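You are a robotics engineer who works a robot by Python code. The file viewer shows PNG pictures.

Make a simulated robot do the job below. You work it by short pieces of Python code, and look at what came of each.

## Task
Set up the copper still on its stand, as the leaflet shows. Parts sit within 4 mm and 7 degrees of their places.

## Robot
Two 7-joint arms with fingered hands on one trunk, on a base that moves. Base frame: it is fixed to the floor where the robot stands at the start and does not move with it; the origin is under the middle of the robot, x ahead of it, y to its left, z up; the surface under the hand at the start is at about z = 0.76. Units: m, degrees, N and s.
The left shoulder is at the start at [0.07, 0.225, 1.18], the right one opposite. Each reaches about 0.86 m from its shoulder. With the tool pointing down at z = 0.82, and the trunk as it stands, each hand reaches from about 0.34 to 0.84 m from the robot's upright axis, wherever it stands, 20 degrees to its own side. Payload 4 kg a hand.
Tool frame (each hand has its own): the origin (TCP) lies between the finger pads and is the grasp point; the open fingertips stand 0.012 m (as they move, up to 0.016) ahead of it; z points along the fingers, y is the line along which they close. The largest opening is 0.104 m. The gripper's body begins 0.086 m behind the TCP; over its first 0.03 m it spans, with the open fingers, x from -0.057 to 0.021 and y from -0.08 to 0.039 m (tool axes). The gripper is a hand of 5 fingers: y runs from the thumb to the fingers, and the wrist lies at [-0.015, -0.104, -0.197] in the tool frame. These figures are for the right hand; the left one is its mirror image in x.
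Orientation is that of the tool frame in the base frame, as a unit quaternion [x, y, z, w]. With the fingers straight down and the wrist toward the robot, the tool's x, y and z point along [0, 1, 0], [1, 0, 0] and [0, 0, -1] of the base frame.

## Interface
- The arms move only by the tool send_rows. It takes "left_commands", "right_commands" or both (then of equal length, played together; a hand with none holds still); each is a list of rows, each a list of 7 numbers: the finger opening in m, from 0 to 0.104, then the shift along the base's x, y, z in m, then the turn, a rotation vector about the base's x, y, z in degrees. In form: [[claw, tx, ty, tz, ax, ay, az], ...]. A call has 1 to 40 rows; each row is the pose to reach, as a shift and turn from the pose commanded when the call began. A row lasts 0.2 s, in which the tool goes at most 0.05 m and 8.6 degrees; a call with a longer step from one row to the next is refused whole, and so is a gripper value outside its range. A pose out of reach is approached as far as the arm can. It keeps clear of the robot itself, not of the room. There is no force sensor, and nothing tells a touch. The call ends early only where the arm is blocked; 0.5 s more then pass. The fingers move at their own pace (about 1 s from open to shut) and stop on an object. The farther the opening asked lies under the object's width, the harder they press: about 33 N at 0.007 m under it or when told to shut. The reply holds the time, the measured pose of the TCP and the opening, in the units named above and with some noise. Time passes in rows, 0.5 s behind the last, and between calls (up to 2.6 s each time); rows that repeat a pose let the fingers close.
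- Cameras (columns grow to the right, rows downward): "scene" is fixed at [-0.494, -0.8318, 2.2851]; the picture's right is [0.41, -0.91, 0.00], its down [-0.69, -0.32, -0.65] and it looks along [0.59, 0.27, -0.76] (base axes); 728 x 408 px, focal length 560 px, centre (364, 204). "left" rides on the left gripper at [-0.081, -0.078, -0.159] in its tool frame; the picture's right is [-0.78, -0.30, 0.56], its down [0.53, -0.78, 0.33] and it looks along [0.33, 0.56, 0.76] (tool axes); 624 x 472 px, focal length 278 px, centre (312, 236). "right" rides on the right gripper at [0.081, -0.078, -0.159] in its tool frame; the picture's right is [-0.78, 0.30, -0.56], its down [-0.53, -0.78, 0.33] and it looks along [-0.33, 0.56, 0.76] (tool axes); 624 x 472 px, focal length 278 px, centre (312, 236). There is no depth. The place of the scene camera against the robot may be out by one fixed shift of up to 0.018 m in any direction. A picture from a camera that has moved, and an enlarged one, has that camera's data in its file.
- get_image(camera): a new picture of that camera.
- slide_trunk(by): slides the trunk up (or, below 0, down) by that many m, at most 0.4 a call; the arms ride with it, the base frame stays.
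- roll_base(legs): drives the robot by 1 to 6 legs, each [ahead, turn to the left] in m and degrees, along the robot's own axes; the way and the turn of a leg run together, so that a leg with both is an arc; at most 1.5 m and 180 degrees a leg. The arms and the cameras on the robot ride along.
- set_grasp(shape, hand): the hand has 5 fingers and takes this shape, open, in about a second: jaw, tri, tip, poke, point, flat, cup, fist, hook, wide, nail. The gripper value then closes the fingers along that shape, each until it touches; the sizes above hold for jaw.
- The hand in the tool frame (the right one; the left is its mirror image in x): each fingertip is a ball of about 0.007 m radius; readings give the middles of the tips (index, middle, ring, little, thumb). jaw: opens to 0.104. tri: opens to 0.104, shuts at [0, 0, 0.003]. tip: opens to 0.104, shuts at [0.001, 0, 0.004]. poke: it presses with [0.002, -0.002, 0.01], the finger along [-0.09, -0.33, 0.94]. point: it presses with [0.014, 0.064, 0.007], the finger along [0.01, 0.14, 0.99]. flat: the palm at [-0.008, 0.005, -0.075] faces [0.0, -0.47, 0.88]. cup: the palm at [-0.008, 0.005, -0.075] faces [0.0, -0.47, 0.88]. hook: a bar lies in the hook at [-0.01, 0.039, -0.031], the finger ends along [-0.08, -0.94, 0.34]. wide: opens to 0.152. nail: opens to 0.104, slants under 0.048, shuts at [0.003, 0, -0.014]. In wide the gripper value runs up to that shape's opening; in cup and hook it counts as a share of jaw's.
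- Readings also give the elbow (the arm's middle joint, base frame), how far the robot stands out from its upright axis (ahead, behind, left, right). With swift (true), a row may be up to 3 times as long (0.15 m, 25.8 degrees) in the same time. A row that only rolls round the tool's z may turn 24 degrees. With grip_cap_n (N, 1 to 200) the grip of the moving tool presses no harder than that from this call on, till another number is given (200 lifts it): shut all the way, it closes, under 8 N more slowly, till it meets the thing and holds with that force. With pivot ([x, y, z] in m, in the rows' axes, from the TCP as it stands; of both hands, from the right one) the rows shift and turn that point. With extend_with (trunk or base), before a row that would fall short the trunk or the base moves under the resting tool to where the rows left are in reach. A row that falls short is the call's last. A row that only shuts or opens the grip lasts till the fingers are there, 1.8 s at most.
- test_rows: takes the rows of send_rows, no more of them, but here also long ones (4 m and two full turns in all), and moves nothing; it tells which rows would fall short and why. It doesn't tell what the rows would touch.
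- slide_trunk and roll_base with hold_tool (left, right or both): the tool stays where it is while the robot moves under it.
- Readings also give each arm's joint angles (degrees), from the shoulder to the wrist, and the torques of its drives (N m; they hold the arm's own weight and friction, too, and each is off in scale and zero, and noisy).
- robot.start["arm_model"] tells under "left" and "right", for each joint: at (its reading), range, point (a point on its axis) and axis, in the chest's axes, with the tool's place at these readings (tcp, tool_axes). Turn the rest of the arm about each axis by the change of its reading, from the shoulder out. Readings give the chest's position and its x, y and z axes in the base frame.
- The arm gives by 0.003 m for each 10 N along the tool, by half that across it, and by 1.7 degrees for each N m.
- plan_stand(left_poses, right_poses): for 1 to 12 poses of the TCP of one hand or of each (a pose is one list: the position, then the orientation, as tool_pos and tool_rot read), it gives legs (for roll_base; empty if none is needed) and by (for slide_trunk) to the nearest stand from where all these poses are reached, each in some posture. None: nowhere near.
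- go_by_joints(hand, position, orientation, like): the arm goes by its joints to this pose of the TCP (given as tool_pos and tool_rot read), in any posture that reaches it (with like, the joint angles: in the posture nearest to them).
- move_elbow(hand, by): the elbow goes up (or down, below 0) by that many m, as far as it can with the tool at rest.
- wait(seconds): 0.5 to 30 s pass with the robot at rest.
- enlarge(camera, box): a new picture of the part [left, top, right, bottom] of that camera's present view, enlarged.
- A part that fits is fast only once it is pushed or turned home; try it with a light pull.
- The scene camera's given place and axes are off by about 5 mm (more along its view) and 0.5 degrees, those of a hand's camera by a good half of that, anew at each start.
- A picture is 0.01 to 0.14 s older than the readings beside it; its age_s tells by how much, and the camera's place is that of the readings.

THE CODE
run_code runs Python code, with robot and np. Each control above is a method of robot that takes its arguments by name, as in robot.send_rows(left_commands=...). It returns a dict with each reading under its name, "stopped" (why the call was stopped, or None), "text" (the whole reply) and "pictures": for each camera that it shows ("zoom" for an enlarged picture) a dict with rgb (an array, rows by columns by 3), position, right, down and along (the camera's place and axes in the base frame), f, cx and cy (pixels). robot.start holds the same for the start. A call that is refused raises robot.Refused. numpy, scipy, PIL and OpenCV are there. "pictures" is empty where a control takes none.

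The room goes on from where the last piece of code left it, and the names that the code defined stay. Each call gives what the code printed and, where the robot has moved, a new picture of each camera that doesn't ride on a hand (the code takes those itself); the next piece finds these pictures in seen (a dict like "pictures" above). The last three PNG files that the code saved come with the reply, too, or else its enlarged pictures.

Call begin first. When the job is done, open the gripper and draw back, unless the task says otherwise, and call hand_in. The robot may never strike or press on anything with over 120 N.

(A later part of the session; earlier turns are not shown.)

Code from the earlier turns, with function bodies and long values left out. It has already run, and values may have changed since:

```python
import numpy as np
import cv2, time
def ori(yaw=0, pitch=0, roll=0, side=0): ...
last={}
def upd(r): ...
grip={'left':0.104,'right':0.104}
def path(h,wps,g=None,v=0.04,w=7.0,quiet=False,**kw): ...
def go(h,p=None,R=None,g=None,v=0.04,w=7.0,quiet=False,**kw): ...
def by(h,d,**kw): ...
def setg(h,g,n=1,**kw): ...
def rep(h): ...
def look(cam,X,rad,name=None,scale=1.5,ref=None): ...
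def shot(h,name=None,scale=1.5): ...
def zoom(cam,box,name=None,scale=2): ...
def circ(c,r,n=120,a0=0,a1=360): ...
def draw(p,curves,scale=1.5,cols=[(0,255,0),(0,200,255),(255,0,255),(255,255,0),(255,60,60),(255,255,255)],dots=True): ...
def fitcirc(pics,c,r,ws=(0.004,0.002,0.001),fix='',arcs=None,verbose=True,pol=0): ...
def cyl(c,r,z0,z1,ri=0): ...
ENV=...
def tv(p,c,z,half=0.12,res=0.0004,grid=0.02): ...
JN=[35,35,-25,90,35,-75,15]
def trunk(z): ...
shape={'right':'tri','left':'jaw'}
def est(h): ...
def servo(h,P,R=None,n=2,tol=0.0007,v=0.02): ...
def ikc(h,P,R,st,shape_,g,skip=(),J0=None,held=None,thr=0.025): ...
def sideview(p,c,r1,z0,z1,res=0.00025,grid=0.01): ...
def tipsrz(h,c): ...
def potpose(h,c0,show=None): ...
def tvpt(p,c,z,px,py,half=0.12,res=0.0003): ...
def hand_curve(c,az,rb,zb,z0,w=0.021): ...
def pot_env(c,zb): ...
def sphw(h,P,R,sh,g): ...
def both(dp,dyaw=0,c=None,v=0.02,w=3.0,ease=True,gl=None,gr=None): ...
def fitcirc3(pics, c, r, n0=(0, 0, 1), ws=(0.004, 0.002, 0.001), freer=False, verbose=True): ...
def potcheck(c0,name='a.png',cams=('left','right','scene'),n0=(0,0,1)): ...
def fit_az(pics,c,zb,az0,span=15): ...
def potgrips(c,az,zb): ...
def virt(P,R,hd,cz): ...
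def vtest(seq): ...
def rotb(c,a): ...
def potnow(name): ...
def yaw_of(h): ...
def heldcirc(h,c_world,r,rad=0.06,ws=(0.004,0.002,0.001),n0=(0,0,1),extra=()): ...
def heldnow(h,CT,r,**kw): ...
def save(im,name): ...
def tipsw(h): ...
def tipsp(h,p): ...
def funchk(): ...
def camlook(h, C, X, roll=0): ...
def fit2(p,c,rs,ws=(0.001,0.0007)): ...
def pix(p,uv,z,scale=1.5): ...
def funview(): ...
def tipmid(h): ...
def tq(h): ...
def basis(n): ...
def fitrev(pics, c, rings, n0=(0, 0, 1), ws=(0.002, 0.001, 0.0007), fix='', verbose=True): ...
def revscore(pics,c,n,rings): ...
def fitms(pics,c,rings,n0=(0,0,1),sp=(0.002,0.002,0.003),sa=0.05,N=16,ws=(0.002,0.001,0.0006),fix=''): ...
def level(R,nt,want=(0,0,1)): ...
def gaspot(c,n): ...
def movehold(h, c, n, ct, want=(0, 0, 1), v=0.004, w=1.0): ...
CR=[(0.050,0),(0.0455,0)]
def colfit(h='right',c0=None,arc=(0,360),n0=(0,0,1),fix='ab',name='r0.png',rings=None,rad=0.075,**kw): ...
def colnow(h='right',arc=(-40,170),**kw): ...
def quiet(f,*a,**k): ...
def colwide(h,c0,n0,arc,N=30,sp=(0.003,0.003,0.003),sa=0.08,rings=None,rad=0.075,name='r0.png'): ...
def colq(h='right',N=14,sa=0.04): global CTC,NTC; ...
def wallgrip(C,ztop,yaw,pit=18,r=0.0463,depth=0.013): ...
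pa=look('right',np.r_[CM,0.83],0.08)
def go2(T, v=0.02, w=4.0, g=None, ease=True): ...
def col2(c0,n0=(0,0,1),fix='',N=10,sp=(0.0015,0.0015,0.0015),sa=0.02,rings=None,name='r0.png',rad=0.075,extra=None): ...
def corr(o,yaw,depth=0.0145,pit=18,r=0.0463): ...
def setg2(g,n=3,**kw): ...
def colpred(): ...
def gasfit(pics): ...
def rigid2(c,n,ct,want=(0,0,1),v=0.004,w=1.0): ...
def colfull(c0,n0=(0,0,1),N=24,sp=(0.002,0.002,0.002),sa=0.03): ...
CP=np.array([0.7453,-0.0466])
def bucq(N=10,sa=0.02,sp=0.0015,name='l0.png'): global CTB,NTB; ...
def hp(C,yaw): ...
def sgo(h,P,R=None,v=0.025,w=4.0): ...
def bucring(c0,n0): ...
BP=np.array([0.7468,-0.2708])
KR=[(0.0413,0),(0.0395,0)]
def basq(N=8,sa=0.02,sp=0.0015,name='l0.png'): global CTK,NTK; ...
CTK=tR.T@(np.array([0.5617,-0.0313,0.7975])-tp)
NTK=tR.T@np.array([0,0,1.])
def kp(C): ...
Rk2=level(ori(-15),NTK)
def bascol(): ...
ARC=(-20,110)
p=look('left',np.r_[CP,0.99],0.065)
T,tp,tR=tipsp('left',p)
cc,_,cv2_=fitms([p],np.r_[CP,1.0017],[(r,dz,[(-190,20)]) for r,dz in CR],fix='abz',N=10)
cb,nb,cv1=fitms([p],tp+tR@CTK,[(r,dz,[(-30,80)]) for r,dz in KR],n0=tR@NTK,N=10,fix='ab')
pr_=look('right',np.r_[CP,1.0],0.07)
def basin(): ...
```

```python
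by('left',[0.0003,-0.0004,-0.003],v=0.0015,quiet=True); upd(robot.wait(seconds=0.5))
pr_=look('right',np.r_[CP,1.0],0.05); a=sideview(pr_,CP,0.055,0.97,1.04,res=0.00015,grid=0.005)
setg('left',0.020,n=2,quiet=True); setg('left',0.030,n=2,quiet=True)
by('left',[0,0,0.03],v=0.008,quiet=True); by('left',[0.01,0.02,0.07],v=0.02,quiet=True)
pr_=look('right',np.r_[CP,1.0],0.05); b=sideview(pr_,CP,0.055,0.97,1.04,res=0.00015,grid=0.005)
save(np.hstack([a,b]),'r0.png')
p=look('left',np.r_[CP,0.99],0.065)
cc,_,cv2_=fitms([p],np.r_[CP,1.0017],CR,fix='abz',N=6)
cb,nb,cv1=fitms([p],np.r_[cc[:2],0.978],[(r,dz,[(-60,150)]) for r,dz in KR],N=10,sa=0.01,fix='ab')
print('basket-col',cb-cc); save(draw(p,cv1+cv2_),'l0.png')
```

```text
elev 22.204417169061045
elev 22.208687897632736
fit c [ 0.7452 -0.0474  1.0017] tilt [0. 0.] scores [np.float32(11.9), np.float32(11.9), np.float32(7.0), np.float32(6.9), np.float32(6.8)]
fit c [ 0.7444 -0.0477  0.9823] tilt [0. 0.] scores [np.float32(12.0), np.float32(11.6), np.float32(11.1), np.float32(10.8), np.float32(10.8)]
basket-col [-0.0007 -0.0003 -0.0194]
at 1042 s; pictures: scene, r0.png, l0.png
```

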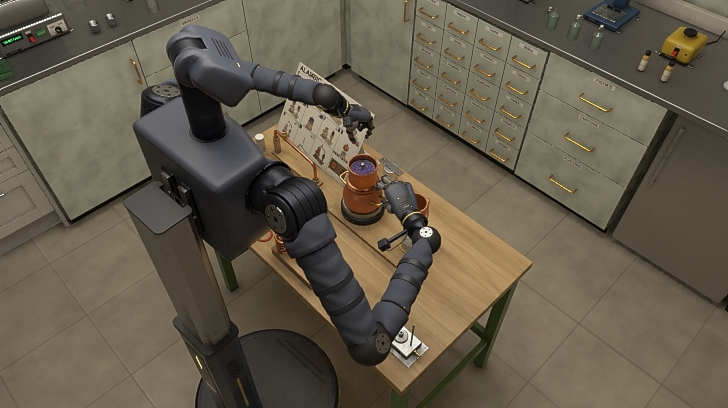

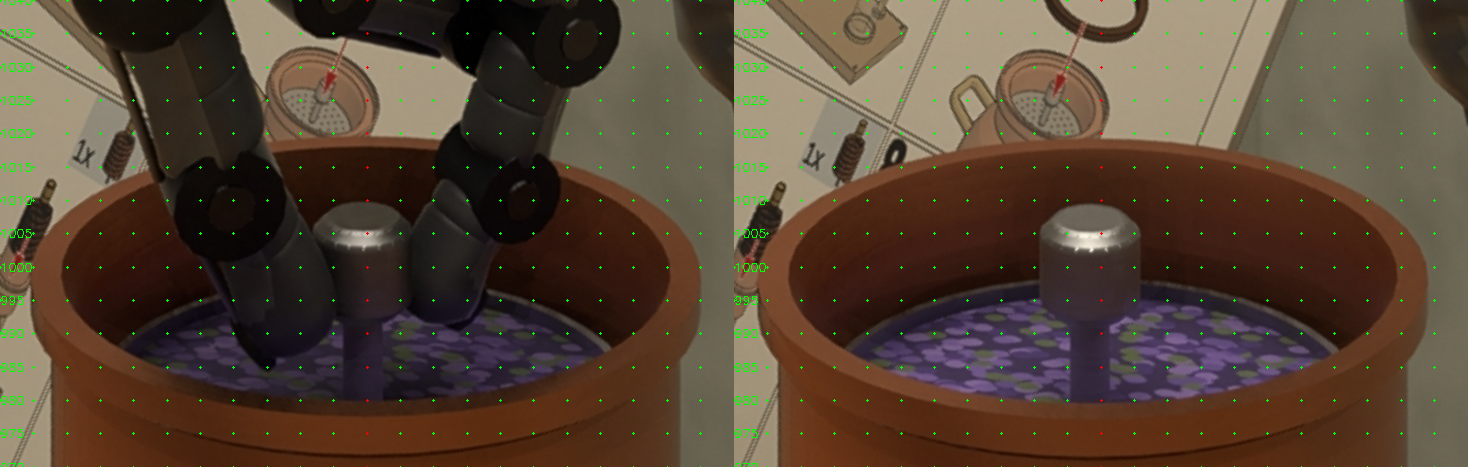

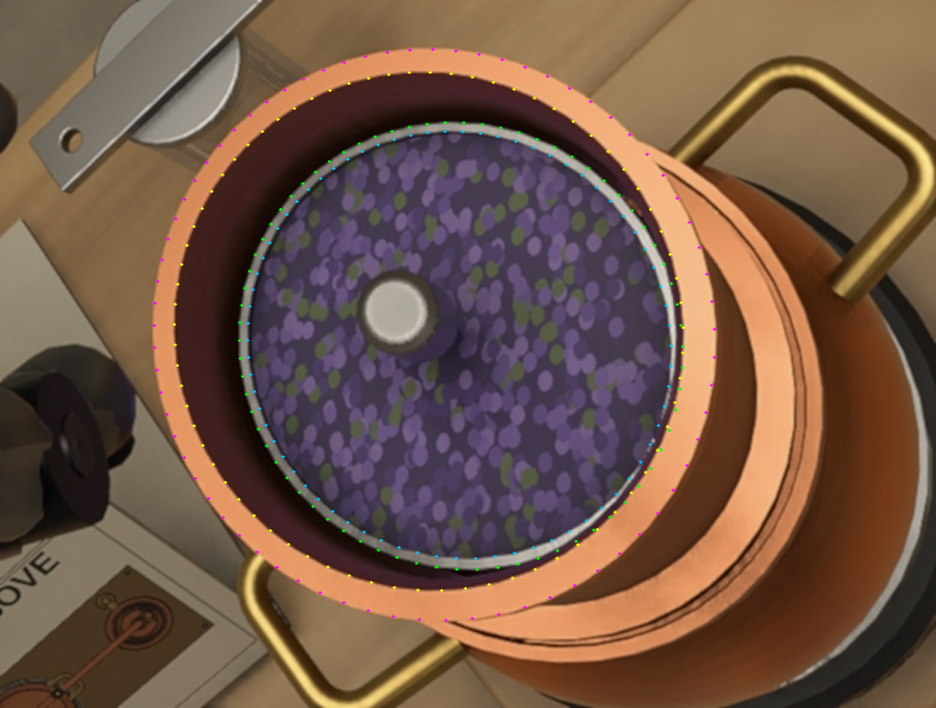

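```python
xl=fitcirc([pa],np.r_[0.5596,-0.2273,0.785],0.0455,ws=(0.002,0.001),fix='xyr',arcs=[(-90,30)])
xl=fitcirc([pa],np.r_[0.5596,-0.2273,0.785],0.031,ws=(0.002,0.001),fix='xy',arcs=[(60,200)])
ENV['basket']=cyl(CP,0.008,0.98,1.008)
CL=np.array([0.437,-0.0046])
for yaw in (20,40):
  for P,cz in ((np.r_[CL,0.897],1.35),(np.r_[CL,1.0],1.35),(np.r_[BP,1.16],1.44),(np.r_[BP,1.035],1.44)):
    print(yaw,P,end=''); ikc('right',P,ori(yaw),(0.178,-0.124,3.6,cz),'tip',0.04,skip=('coil',),J0=JN)
go('left',[0.66,0.10,1.10],ori(-15,10),v=0.03,quiet=True)
pl=shot('left','l0.png')
```

```text
circle [ 0.5596 -0.2273  0.7811] r 0.0455 med|e| 0.15 inl 0.88
circle [ 0.5596 -0.2273  0.7855] r 0.0309 med|e| 0.10 inl 0.83
20 [ 0.437  -0.0046  0.897 ]  J [  1.   4. -72. 111. -28. -86.  53.] e 0.0 0.0 elb [ 0.2731 -0.3476  1.0198] clear: free
20 [ 0.437  -0.0046  1.    ]  J [  10.   -1.  -76.  124.  -23. -107.   50.] e 0.0 0.0 elb [ 0.3247 -0.3136  1.027 ] clear: free
20 [ 0.7468 -0.2708  1.16  ]  J [ 34.  32. -29. 110.  35. -85.  21.] e 0.0 0.0 elb [ 0.4453 -0.5015  1.2148] clear: free
20 [ 0.7468 -0.2708  1.035 ]  J [ 23.  30. -32.  99.  27. -67.  18.] e 0.0 0.0 elb [ 0.4008 -0.4931  1.1799] clear: free
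40 [ 0.437  -0.0046  0.897 ]  J [  3.   9. -69. 115. -15. -76.  34.] e 0.0 0.0 elb [ 0.2857 -0.3743  1.0218] clear: free
40 [ 0.437  -0.0046  1.    ]  J [ 13.   4. -73. 127.  -9. -98.  36.] e 0.0 0.0 elb [ 0.3431 -0.3438  1.0297] clear: free
40 [ 0.7468 -0.2708  1.16  ]  J [ 36.  35. -28. 105.  51. -80.  -1.] e 0.0 0.0 elb [ 0.4481 -0.5157  1.2279] clear: free
40 [ 0.7468 -0.2708  1.035 ]  J [ 26.  33. -32.  95.  46. -63.  -7.] e 0.0 0.0 elb [ 0.4119 -0.5081  1.1955] clear: free
at 1043 s; pictures: scene, l0.png
```

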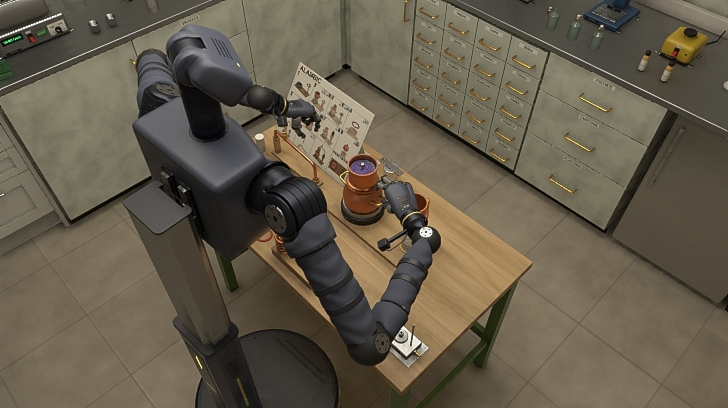

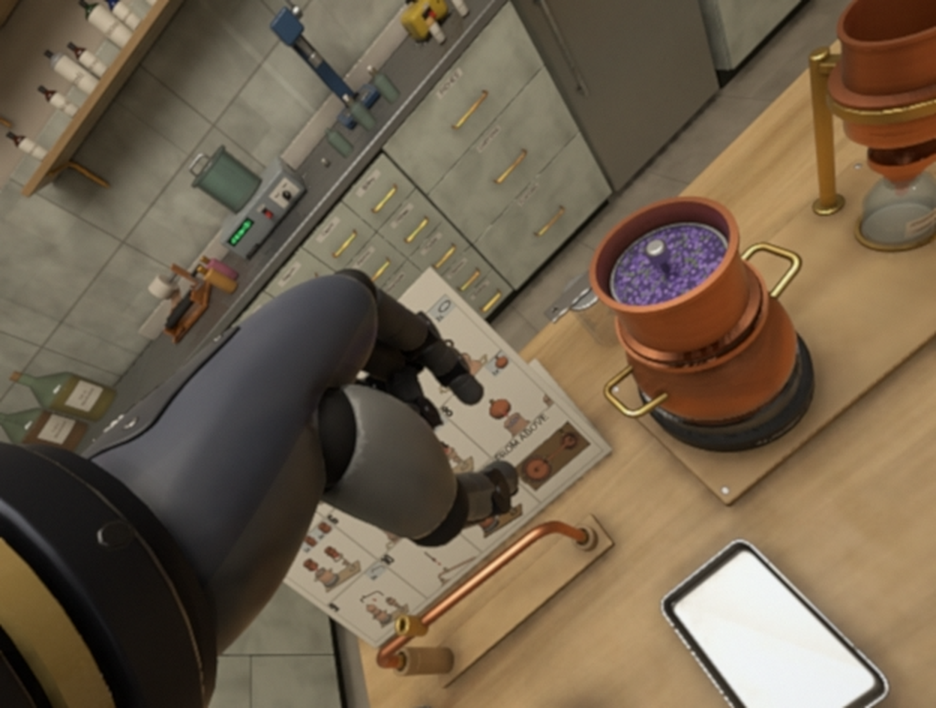

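```python
z=zoom('left',[335,265,400,335],'l0.png',2)
upd(robot.set_grasp(shape='tip',hand='right')); grip['right']=0.104; shape['right']='tip'
setg('right',0.04,n=2,quiet=True)
Rk=ori(35)
path('right',[([0.56,-0.24,1.07],ori(55,25)),([0.47,-0.08,1.04],Rk)],v=0.03,w=5)
trunk(1.36)
go('right',np.r_[CL,0.945],Rk,v=0.02); servo('right',np.r_[CL,0.945],Rk)
pr_=look('right',np.r_[CL,0.87],0.055,'r0.png')
```

```text
right pos [ 0.471  -0.0813  1.042 ] err mm [ 1.  -1.3  2. ] rot err [-0.  -0.1  0.3] gap 0.0412 J [-8.7, 8.0, -50.1, 131.2, -12.6, -84.0, 15.7] elb [ 0.2282 -0.3785  1.1003]
trunk [ 0.1763 -0.1241  1.3595] None
right pos [ 0.4349 -0.004   0.9439] err mm [-2.1  0.6 -1.1] rot err [-0.1  0.  -0.4] gap 0.0412 J [-7.4, 0.8, -62.0, 119.2, -23.4, -81.7, 25.3] elb [ 0.2251 -0.335   1.0291]
servo err mm [ 0.6  0.7 -0.5] rot [-0.1  0.   0.2]
at 1055 s; pictures: scene, l0.png, r0.png
```

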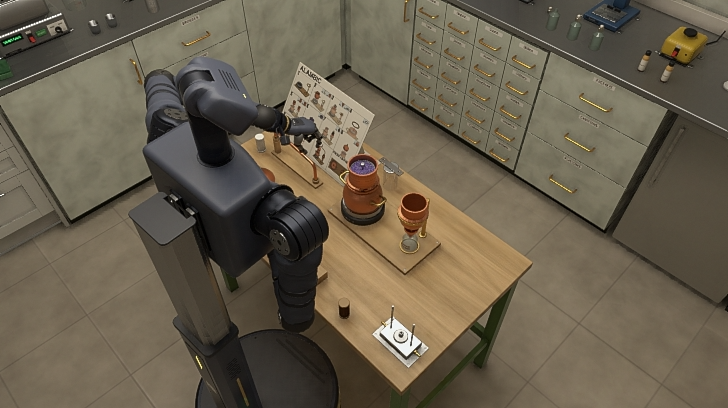

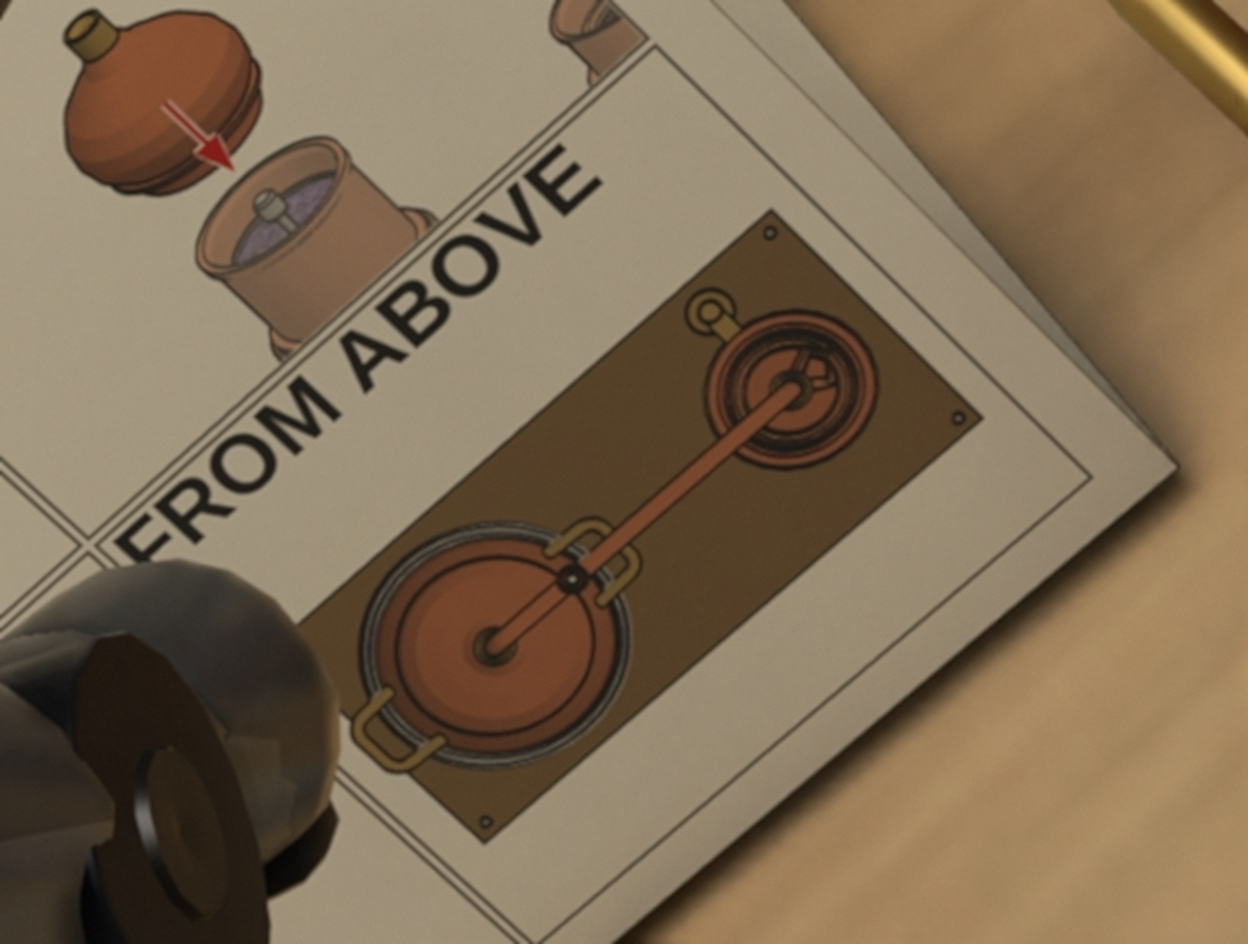

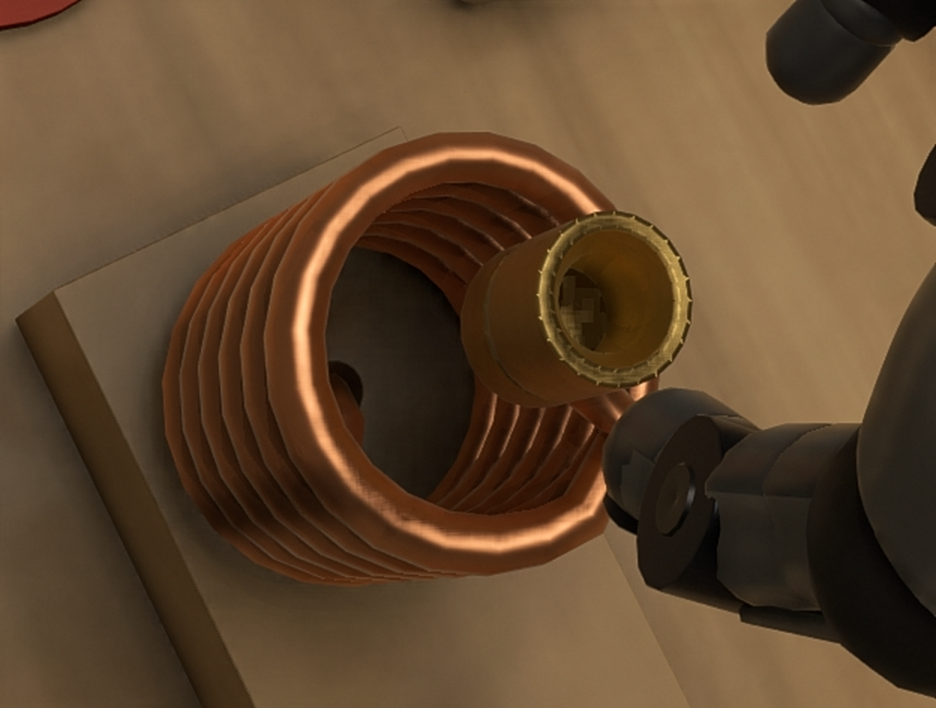

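```python
go('left',[0.50,0.17,1.0],ori(-75,30),v=0.03,quiet=True)
pl=look('left',np.r_[CL,0.85],0.07)
SR=[(0.012,0),(0.0092,0)]
c,n,cv_=fitms([pr_],np.r_[CL,0.906],SR,fix='ab',N=10,sp=(0.001,0.001,0.001))
c2,n,cv_=fitms([pr_,pl],np.r_[CL,0.906],SR,fix='ab',N=10,sp=(0.001,0.001,0.001))
for r in (0.012,0.0092): fitcirc([pr_],np.r_[c[:2],c2[2]],r,ws=(0.001,0.0007),fix='z')
a=tv(pl,CL,0.873,half=0.045,res=0.00015,grid=0.01); b=tv(pr_,CL,0.873,half=0.045,res=0.00015,grid=0.01)
save(np.hstack([a,b]),'r0.png')
save(sideview(pl,CL,0.05,0.77,0.93,res=0.00016,grid=0.005),'l0.png')
# rectify the leaflet's top view by the board corners
src=np.float32([[299,628],[772,210],[983,417],[485,843]])/2; dst=np.float32([[0,0],[900,0],[900,420],[0,420]])
Hm=cv2.getPerspectiveTransform(src,dst); im=cv2.warpPerspective(np.asarray(z['rgb']).astype(np.uint8),Hm,(900,420),flags=cv2.INTER_CUBIC)
save(cv2.resize(im[40:360,560:880],None,fx=2.5,fy=2.5,interpolation=cv2.INTER_CUBIC),'s0.png')
```

```text
fit c [ 0.4392 -0.0057  0.9011] tilt [0. 0.] scores [np.float32(10.5), np.float32(10.5), np.float32(10.5), np.float32(10.5), np.float32(10.5)]
fit c [ 0.4367 -0.0052  0.9048] tilt [0. 0.] scores [np.float32(10.8), np.float32(10.8), np.float32(10.7), np.float32(10.7), np.float32(10.7)]
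circle [ 0.4378 -0.0055  0.9048] r 0.0116 med|e| 0.12 inl 1.00
circle [ 0.4388 -0.0056  0.9048] r 0.0096 med|e| 0.20 inl 0.92
elev 39.475303718098694
at 1059 s; pictures: scene, r0.png, l0.png, s0.png
```

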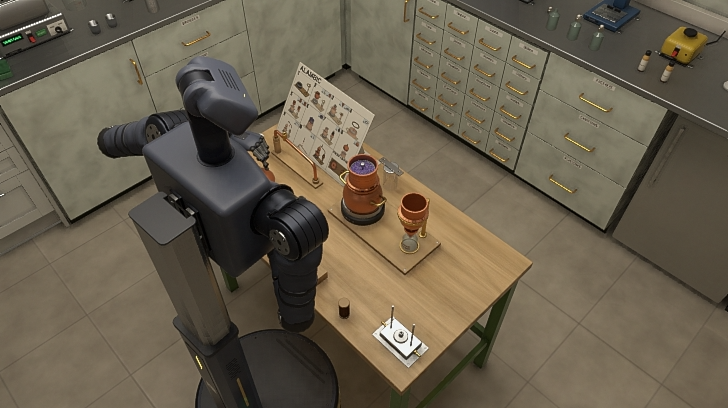

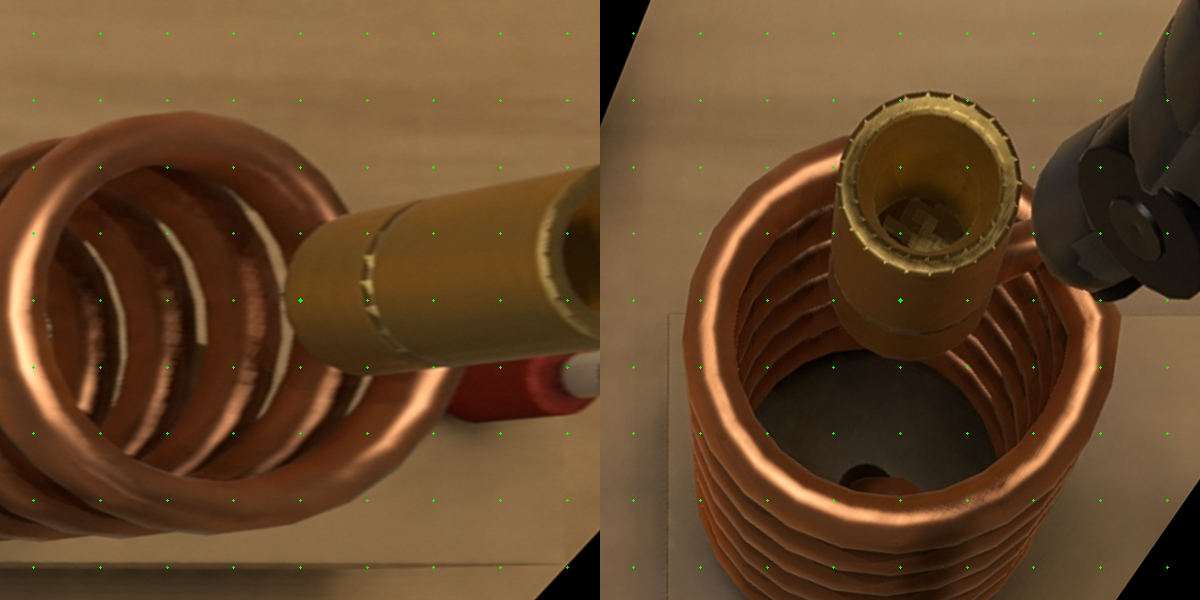

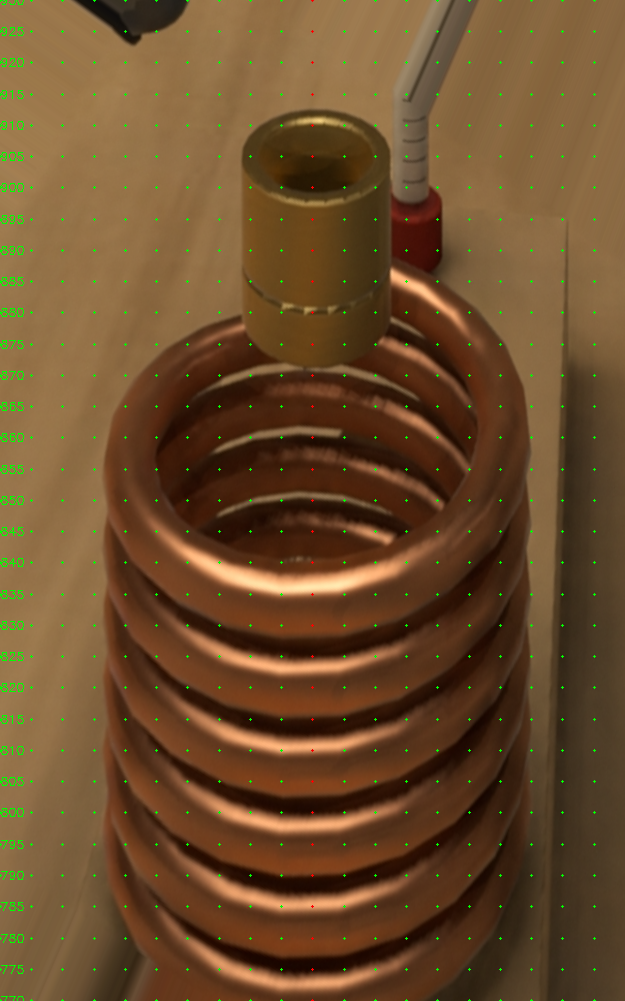

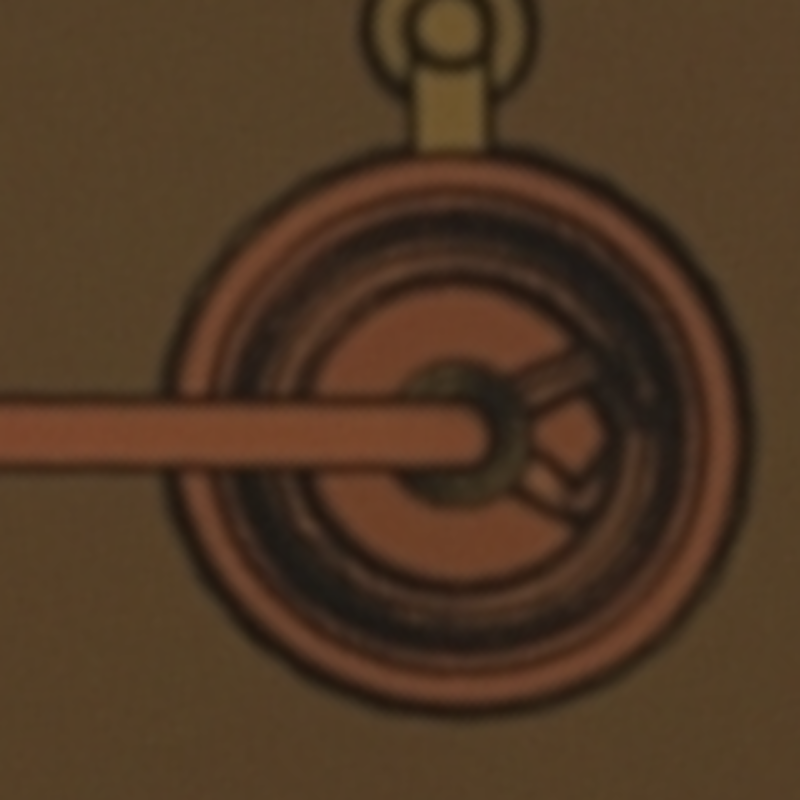

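```python
CL=np.array([0.4372,-0.0053])
by('right',[0,0,0.03],v=0.015,quiet=True)
upd(robot.set_grasp(shape='tri',hand='right')); grip['right']=0.104; shape['right']='tri'
setg('right',0.038,n=3,quiet=True)
go('right',np.r_[CL,0.93],Rk,v=0.015,quiet=True); servo('right',np.r_[CL,0.93],Rk)
def sock(h,c0,r=0.0118,arc=(0,360),name='r0.png',fix='zr'):
    p=look(h,c0,0.045); T,tp,tR=tipsp(h,p)
    x=fitcirc([p],c0,r,ws=(0.002,0.001,0.0007),fix=fix,arcs=[arc])
    print(' in tool',np.round(tR.T@(x[:3]-tp)*1000,1),'tips r,dz',[(float(round(np.linalg.norm((t-x[:3])[:2])*1000,1)),float(round((t-x[:3])[2]*1000,1))) for t in T[[0,1,4]]])
    save(draw(p,[circ(x[:3],x[3],30)]+[t for t in T[[0,1,4]]]),name); return x[:3],tp,tR
c,tp,tR=sock('right',np.r_[CL,0.9048])
want=c+[0,0,-0.0105]-tR@np.array([0,0.0003,0.0035])
by('right',want-tp,v=0.007,quiet=True); upd(robot.wait(seconds=0.5))
c,tp,tR=sock('right',c)
pl=look('left',np.r_[CL,0.90],0.045); save(sideview(pl,CL,0.05,0.86,0.95,res=0.00012,grid=0.005),'l0.png')
```

```text
servo err mm [-0.1  0.7 -0.8] rot [-0.2  0.1  0.1]
circle [ 0.4363 -0.0055  0.9048] r 0.0118 med|e| 0.07 inl 1.00
 in tool [-0.3 -1.1 24.4] tips r,dz [(28.6, 20.2), (28.5, 19.9), (25.9, 21.7)]
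circle [ 0.436  -0.0058  0.9048] r 0.0118 med|e| 0.07 inl 1.00
 in tool [-0.3 -0.4 -6.5] tips r,dz [(27.8, -10.7), (27.8, -11.0), (26.7, -9.1)]
elev 32.53610988811572
at 1070 s; pictures: scene, r0.png, l0.png
```

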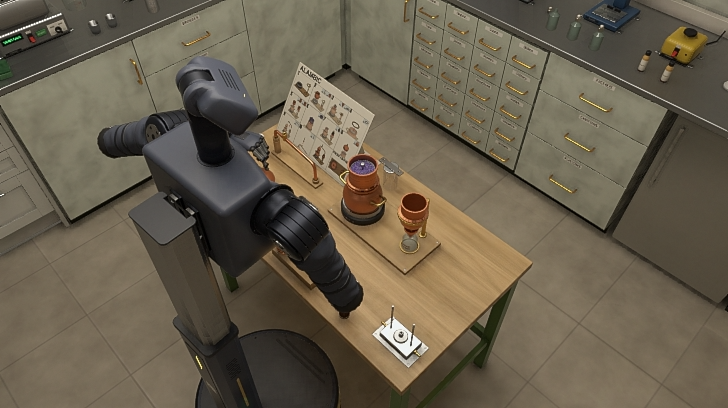

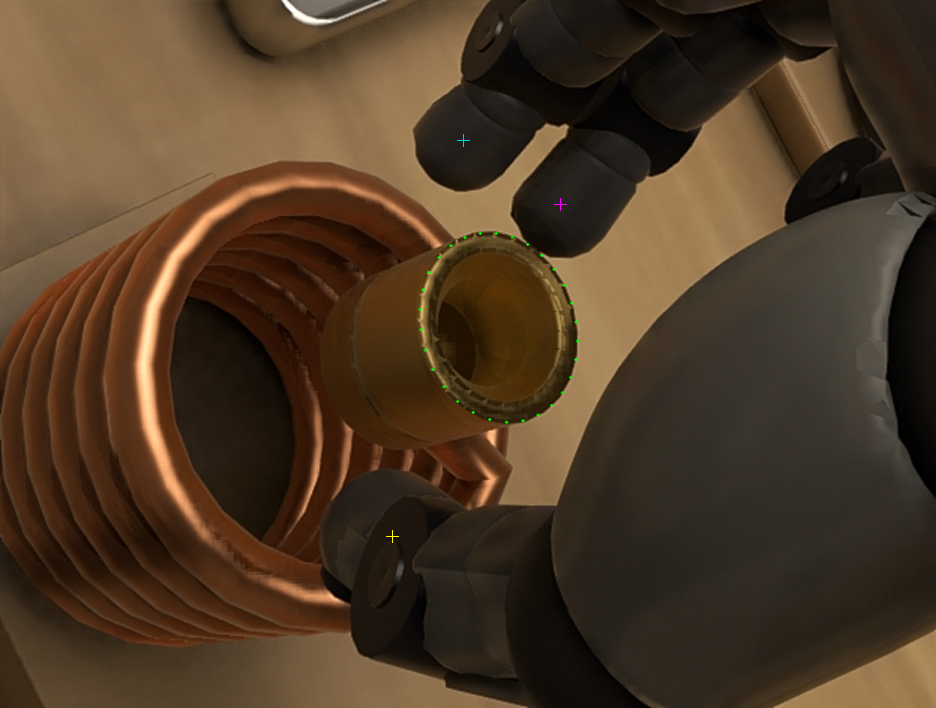

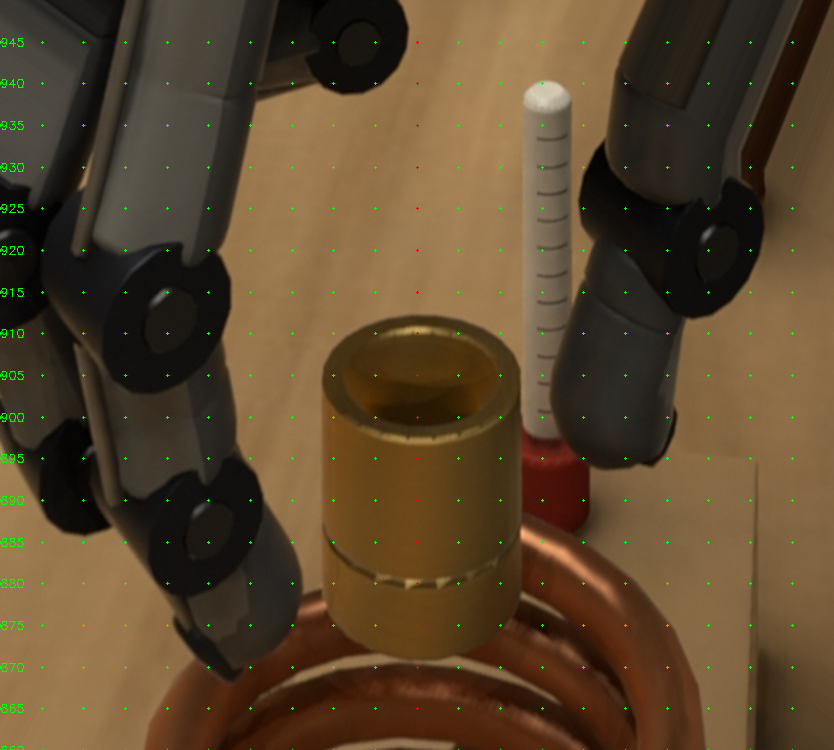

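```python
by('right',[0,0,-0.0015],v=0.001,quiet=True)
for g in (0.028,0.021,0.012):
    setg('right',g,n=3,grip_cap_n=12,quiet=True); print(g,last['right_finger_gap'])
upd(robot.wait(seconds=0.5))
c,tp,tR=sock('right',c); CTS=tR.T@(c-tp)
def coilq(name='r0.png'):
    tp,tR=est('right'); c,tp,tR=sock('right',tp+tR@CTS,name=name); print('  t %.1f gap'%last['clock'],last['right_finger_gap'],'thumb',last['right_fingertips'][4]); return c
by('right',[0,0,0.007],v=0.002,quiet=True); c=coilq()
pl=look('left',np.r_[CL,0.85],0.08); a=sideview(pl,c,0.05,0.75,0.94,res=0.0002,grid=0.005)
for i in range(2):
    upd(robot.wait(seconds=7)); c=coilq()
pl=look('left',np.r_[CL,0.85],0.08); b=sideview(pl,c,0.05,0.75,0.94,res=0.0002,grid=0.005)
save(np.hstack([a,b]),'l0.png')
```

```text
0.028 0.0268
0.021 0.0216
0.012 0.018
circle [ 0.437  -0.0051  0.9048] r 0.0118 med|e| 0.26 inl 0.95
 in tool [-0.5  0.9 -6.7] tips r,dz [(18.3, -10.8), (17.8, -9.1), (14.8, -8.2)]
circle [ 0.4382 -0.0065  0.9102] r 0.0118 med|e| 0.29 inl 0.93
 in tool [-1.1  1.2 -6.7] tips r,dz [(18.3, -10.8), (17.1, -9.1), (15.2, -8.2)]
  t 1075.6 gap 0.018 thumb [0.0005, -0.0139, 0.0015]
elev 39.81440508478428
circle [ 0.438  -0.0059  0.9102] r 0.0118 med|e| 0.29 inl 0.93
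 in tool [-0.7  1.5 -6.7] tips r,dz [(17.4, -9.3), (17.3, -10.7), (15.5, -8.2)]
  t 1082.6 gap 0.0192 thumb [0.0005, -0.0139, 0.0015]
circle [ 0.4377 -0.0061  0.9102] r 0.0118 med|e| 0.25 inl 0.92
 in tool [-0.7  1.1 -6.7] tips r,dz [(17.9, -10.5), (17.2, -9.9), (15.0, -8.2)]
  t 1089.6 gap 0.0187 thumb [0.0005, -0.0139, 0.0015]
elev 39.83984116245553
at 1090 s; pictures: scene, r0.png, l0.png
```

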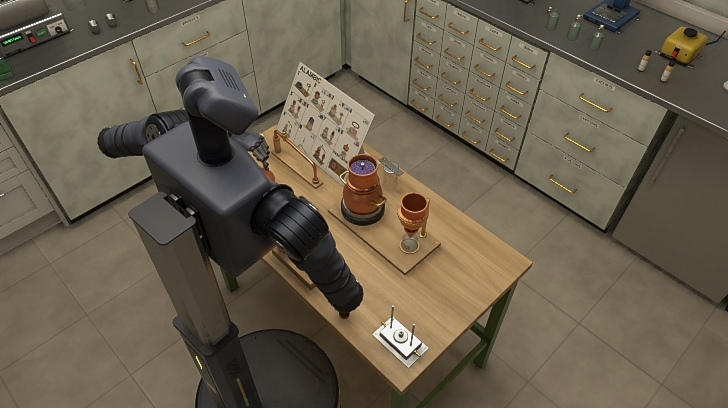

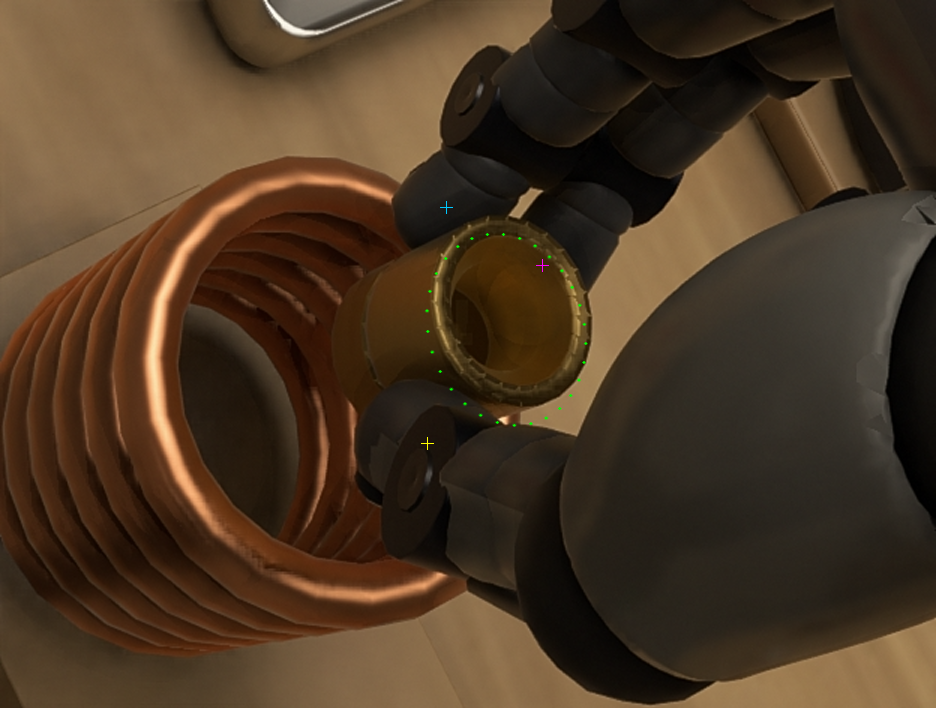

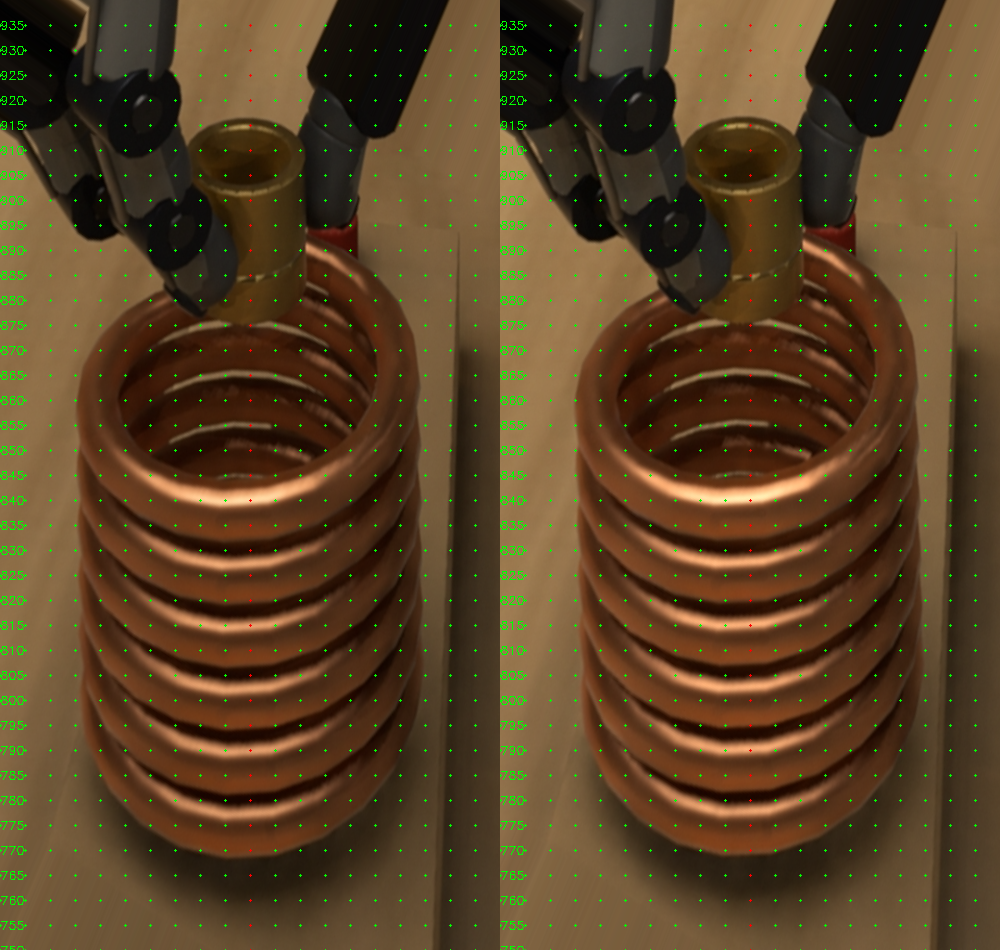

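```python
by('right',[0,0,0.035],v=0.004,quiet=True)
go('left',[0.52,0.20,1.0],ori(-80,55),v=0.03,quiet=True)
by('right',[0.0,0,0.04],v=0.01,quiet=True)
trunk(1.435)
sgo('right',[0.54,-0.10,1.15],v=0.015); rep('right'); rep('left')
upd(robot.wait(seconds=0.5))
tp,tR=est('right'); c=tp+tR@CTS
pl=look('left',c-[0,0,0.07],0.085); a=sideview(pl,c,0.05,c[2]-0.16,c[2]+0.015,res=0.0002,grid=0.005); print(pl['position'],c)
s=look('scene',c-[0,0,0.07],0.09)
save(a,'l0.png'); pr_=look('right',c-[0,0,0.04],0.06,'r0.png')
```

```text
trunk [ 0.1771 -0.1247  1.4343] None
right pos [ 0.5404 -0.0997  1.1508] err mm [0.4 0.3 0.8] rot err [0. 0. 0.] gap 0.0199 J [29.6, 17.9, -55.8, 135.7, 17.3, -102.4, 38.3] elb [ 0.4321 -0.422   1.1626]
left pos [0.522  0.2009 1.0755] err mm [0.  0.2 0.4] rot err [0.1 0.  0. ] gap 0.032 J [-5.7, 46.8, -2.6, 75.7, 140.1, -93.0, -107.0] elb [0.2159 0.3438 1.2095]
elev 2.074290743025642
[0.4161 0.3582 1.1027] [ 0.5415 -0.0998  1.158 ]
at 1100 s; pictures: scene, l0.png, r0.png
```

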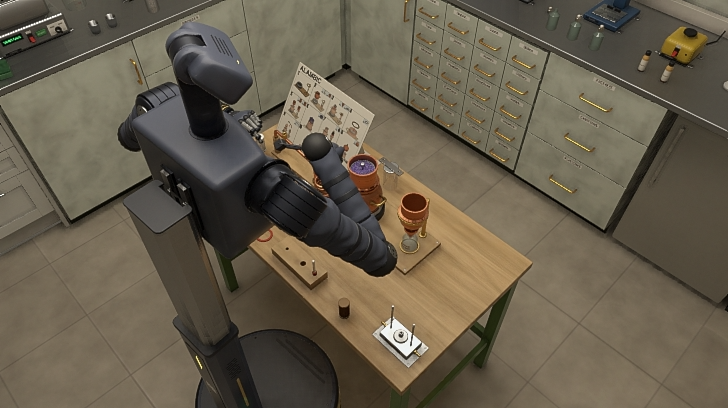

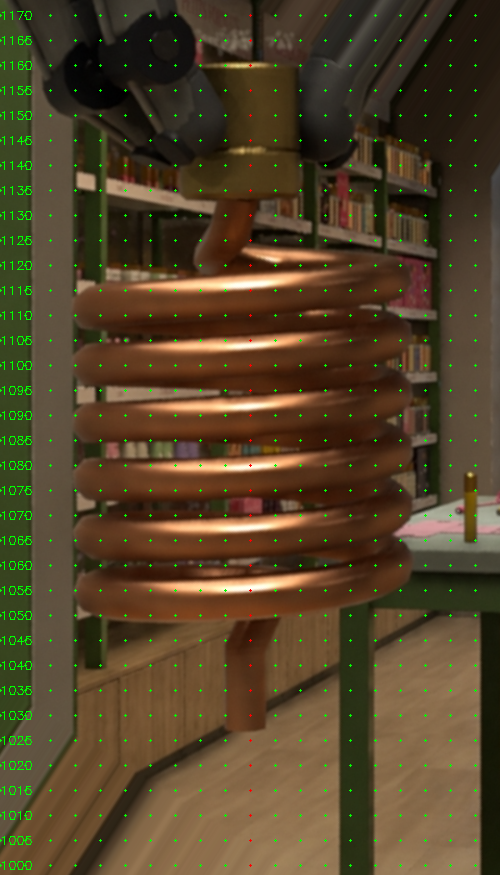

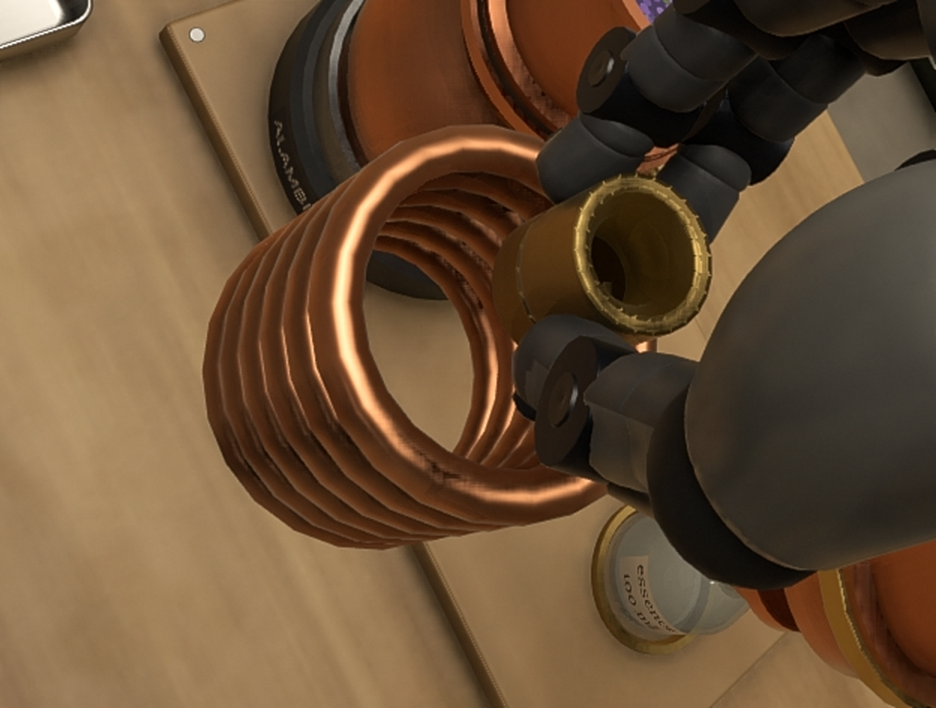

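```python
CTS=tR.T@(np.array([0.5435,-0.0993,1.1595])-tp); print(CTS)
Pq=np.r_[BP,1.149]-Rk@CTS
sgo('right',Pq+[0,0,0.008],Rk,v=0.015)
go('left',[0.58,-0.03,1.08],ori(-48,52),v=0.03,w=5)
servo('right',Pq,Rk)
def coilview():
    tp,tR=est('right'); c=tp+tR@CTS; print('socket pred',c)
    pl=look('left',np.r_[BP,c[2]-0.08],0.10); a=sideview(pl,BP,0.05,c[2]-0.17,c[2]+0.015,res=0.0002,grid=0.005)
    pr_=look('right',np.r_[BP,c[2]-0.09],0.07); b=sideview(pr_,BP,0.05,c[2]-0.17,c[2]+0.015,res=0.0002,grid=0.005)
    for p in (pl,pr_): d_=np.r_[BP,0]-p['position']; print('view az',np.degrees(np.arctan2(d_[1],d_[0])))
    save(np.hstack([a,b]),'l0.png'); save(draw(pr_,[circ(np.r_[BP,0.9998],0.041,60),circ(c,0.0118,30),circ(c-[0,0,0.107],0.034,60)]),'r0.png'); return pl,pr_
pl,pr_=coilview()
```

```text
[-0.0012  0.0028 -0.0082]
left pos [ 0.5796 -0.029   1.0807] err mm [-0.4  1.   0.7] rot err [ 0.3 -0.1 -0.1] gap 0.032 J [-17.8, 28.9, -16.7, 114.8, 112.3, -26.1, -92.5] elb [0.1533 0.2542 1.1494]
servo err mm [-0.   0.5 -0.5] rot [ 0.1 -0.1 -0.2]
socket pred [ 0.7468 -0.2703  1.1485]
elev 5.564823395535182
elev 63.12476789127536
view az -43.11130373679162
view az -10.407066833370545
at 1109 s; pictures: scene, l0.png, r0.png
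```

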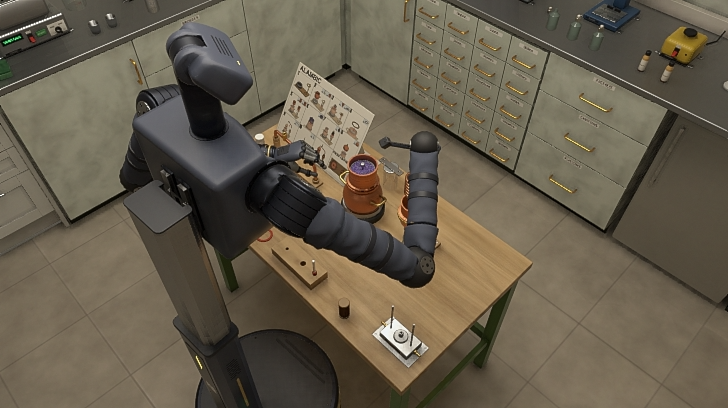

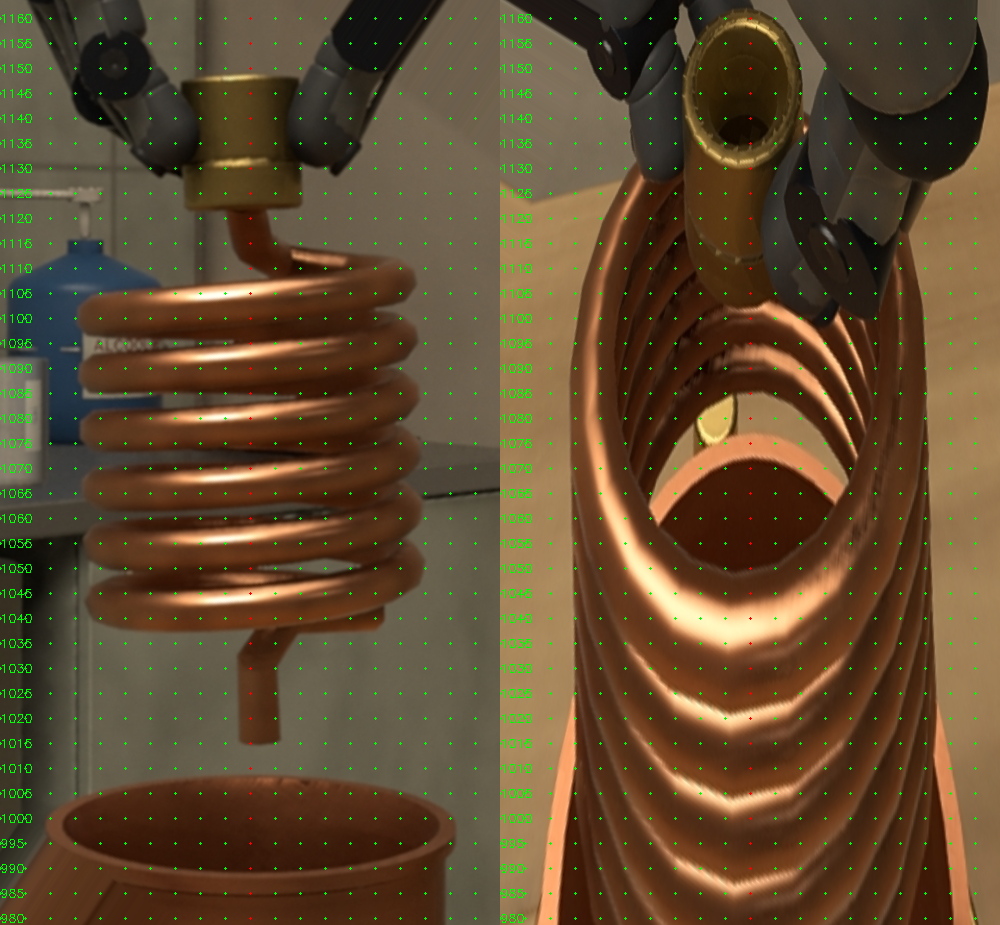

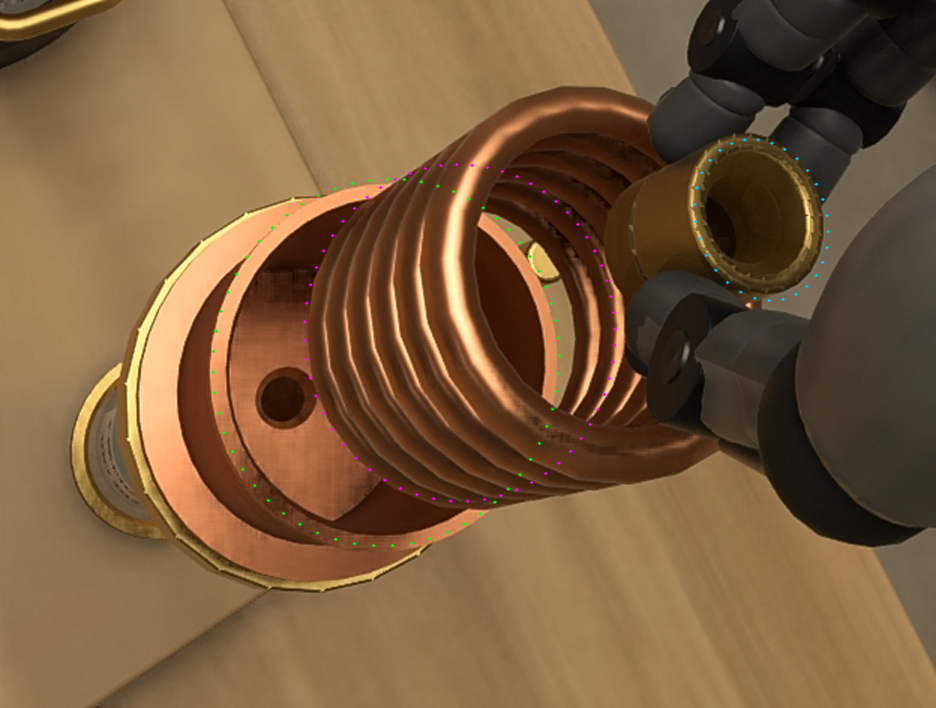

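```python
tp,tR=est('right'); c=tp+tR@CTS
n=np.array([1.3,3.6,133.]); n/=np.linalg.norm(n)
movehold('right',c,n,c+[-0.0017,-0.0013,-0.03],v=0.005,w=0.6)
pl,pr_=coilview()
```

```text
socket pred [ 0.7469 -0.2707  1.1199]
elev 9.038145022015698
elev 62.93420150502785
view az -43.13628695544946
view az -8.268859042678057
at 1112 s; pictures: scene, l0.png, r0.png
```

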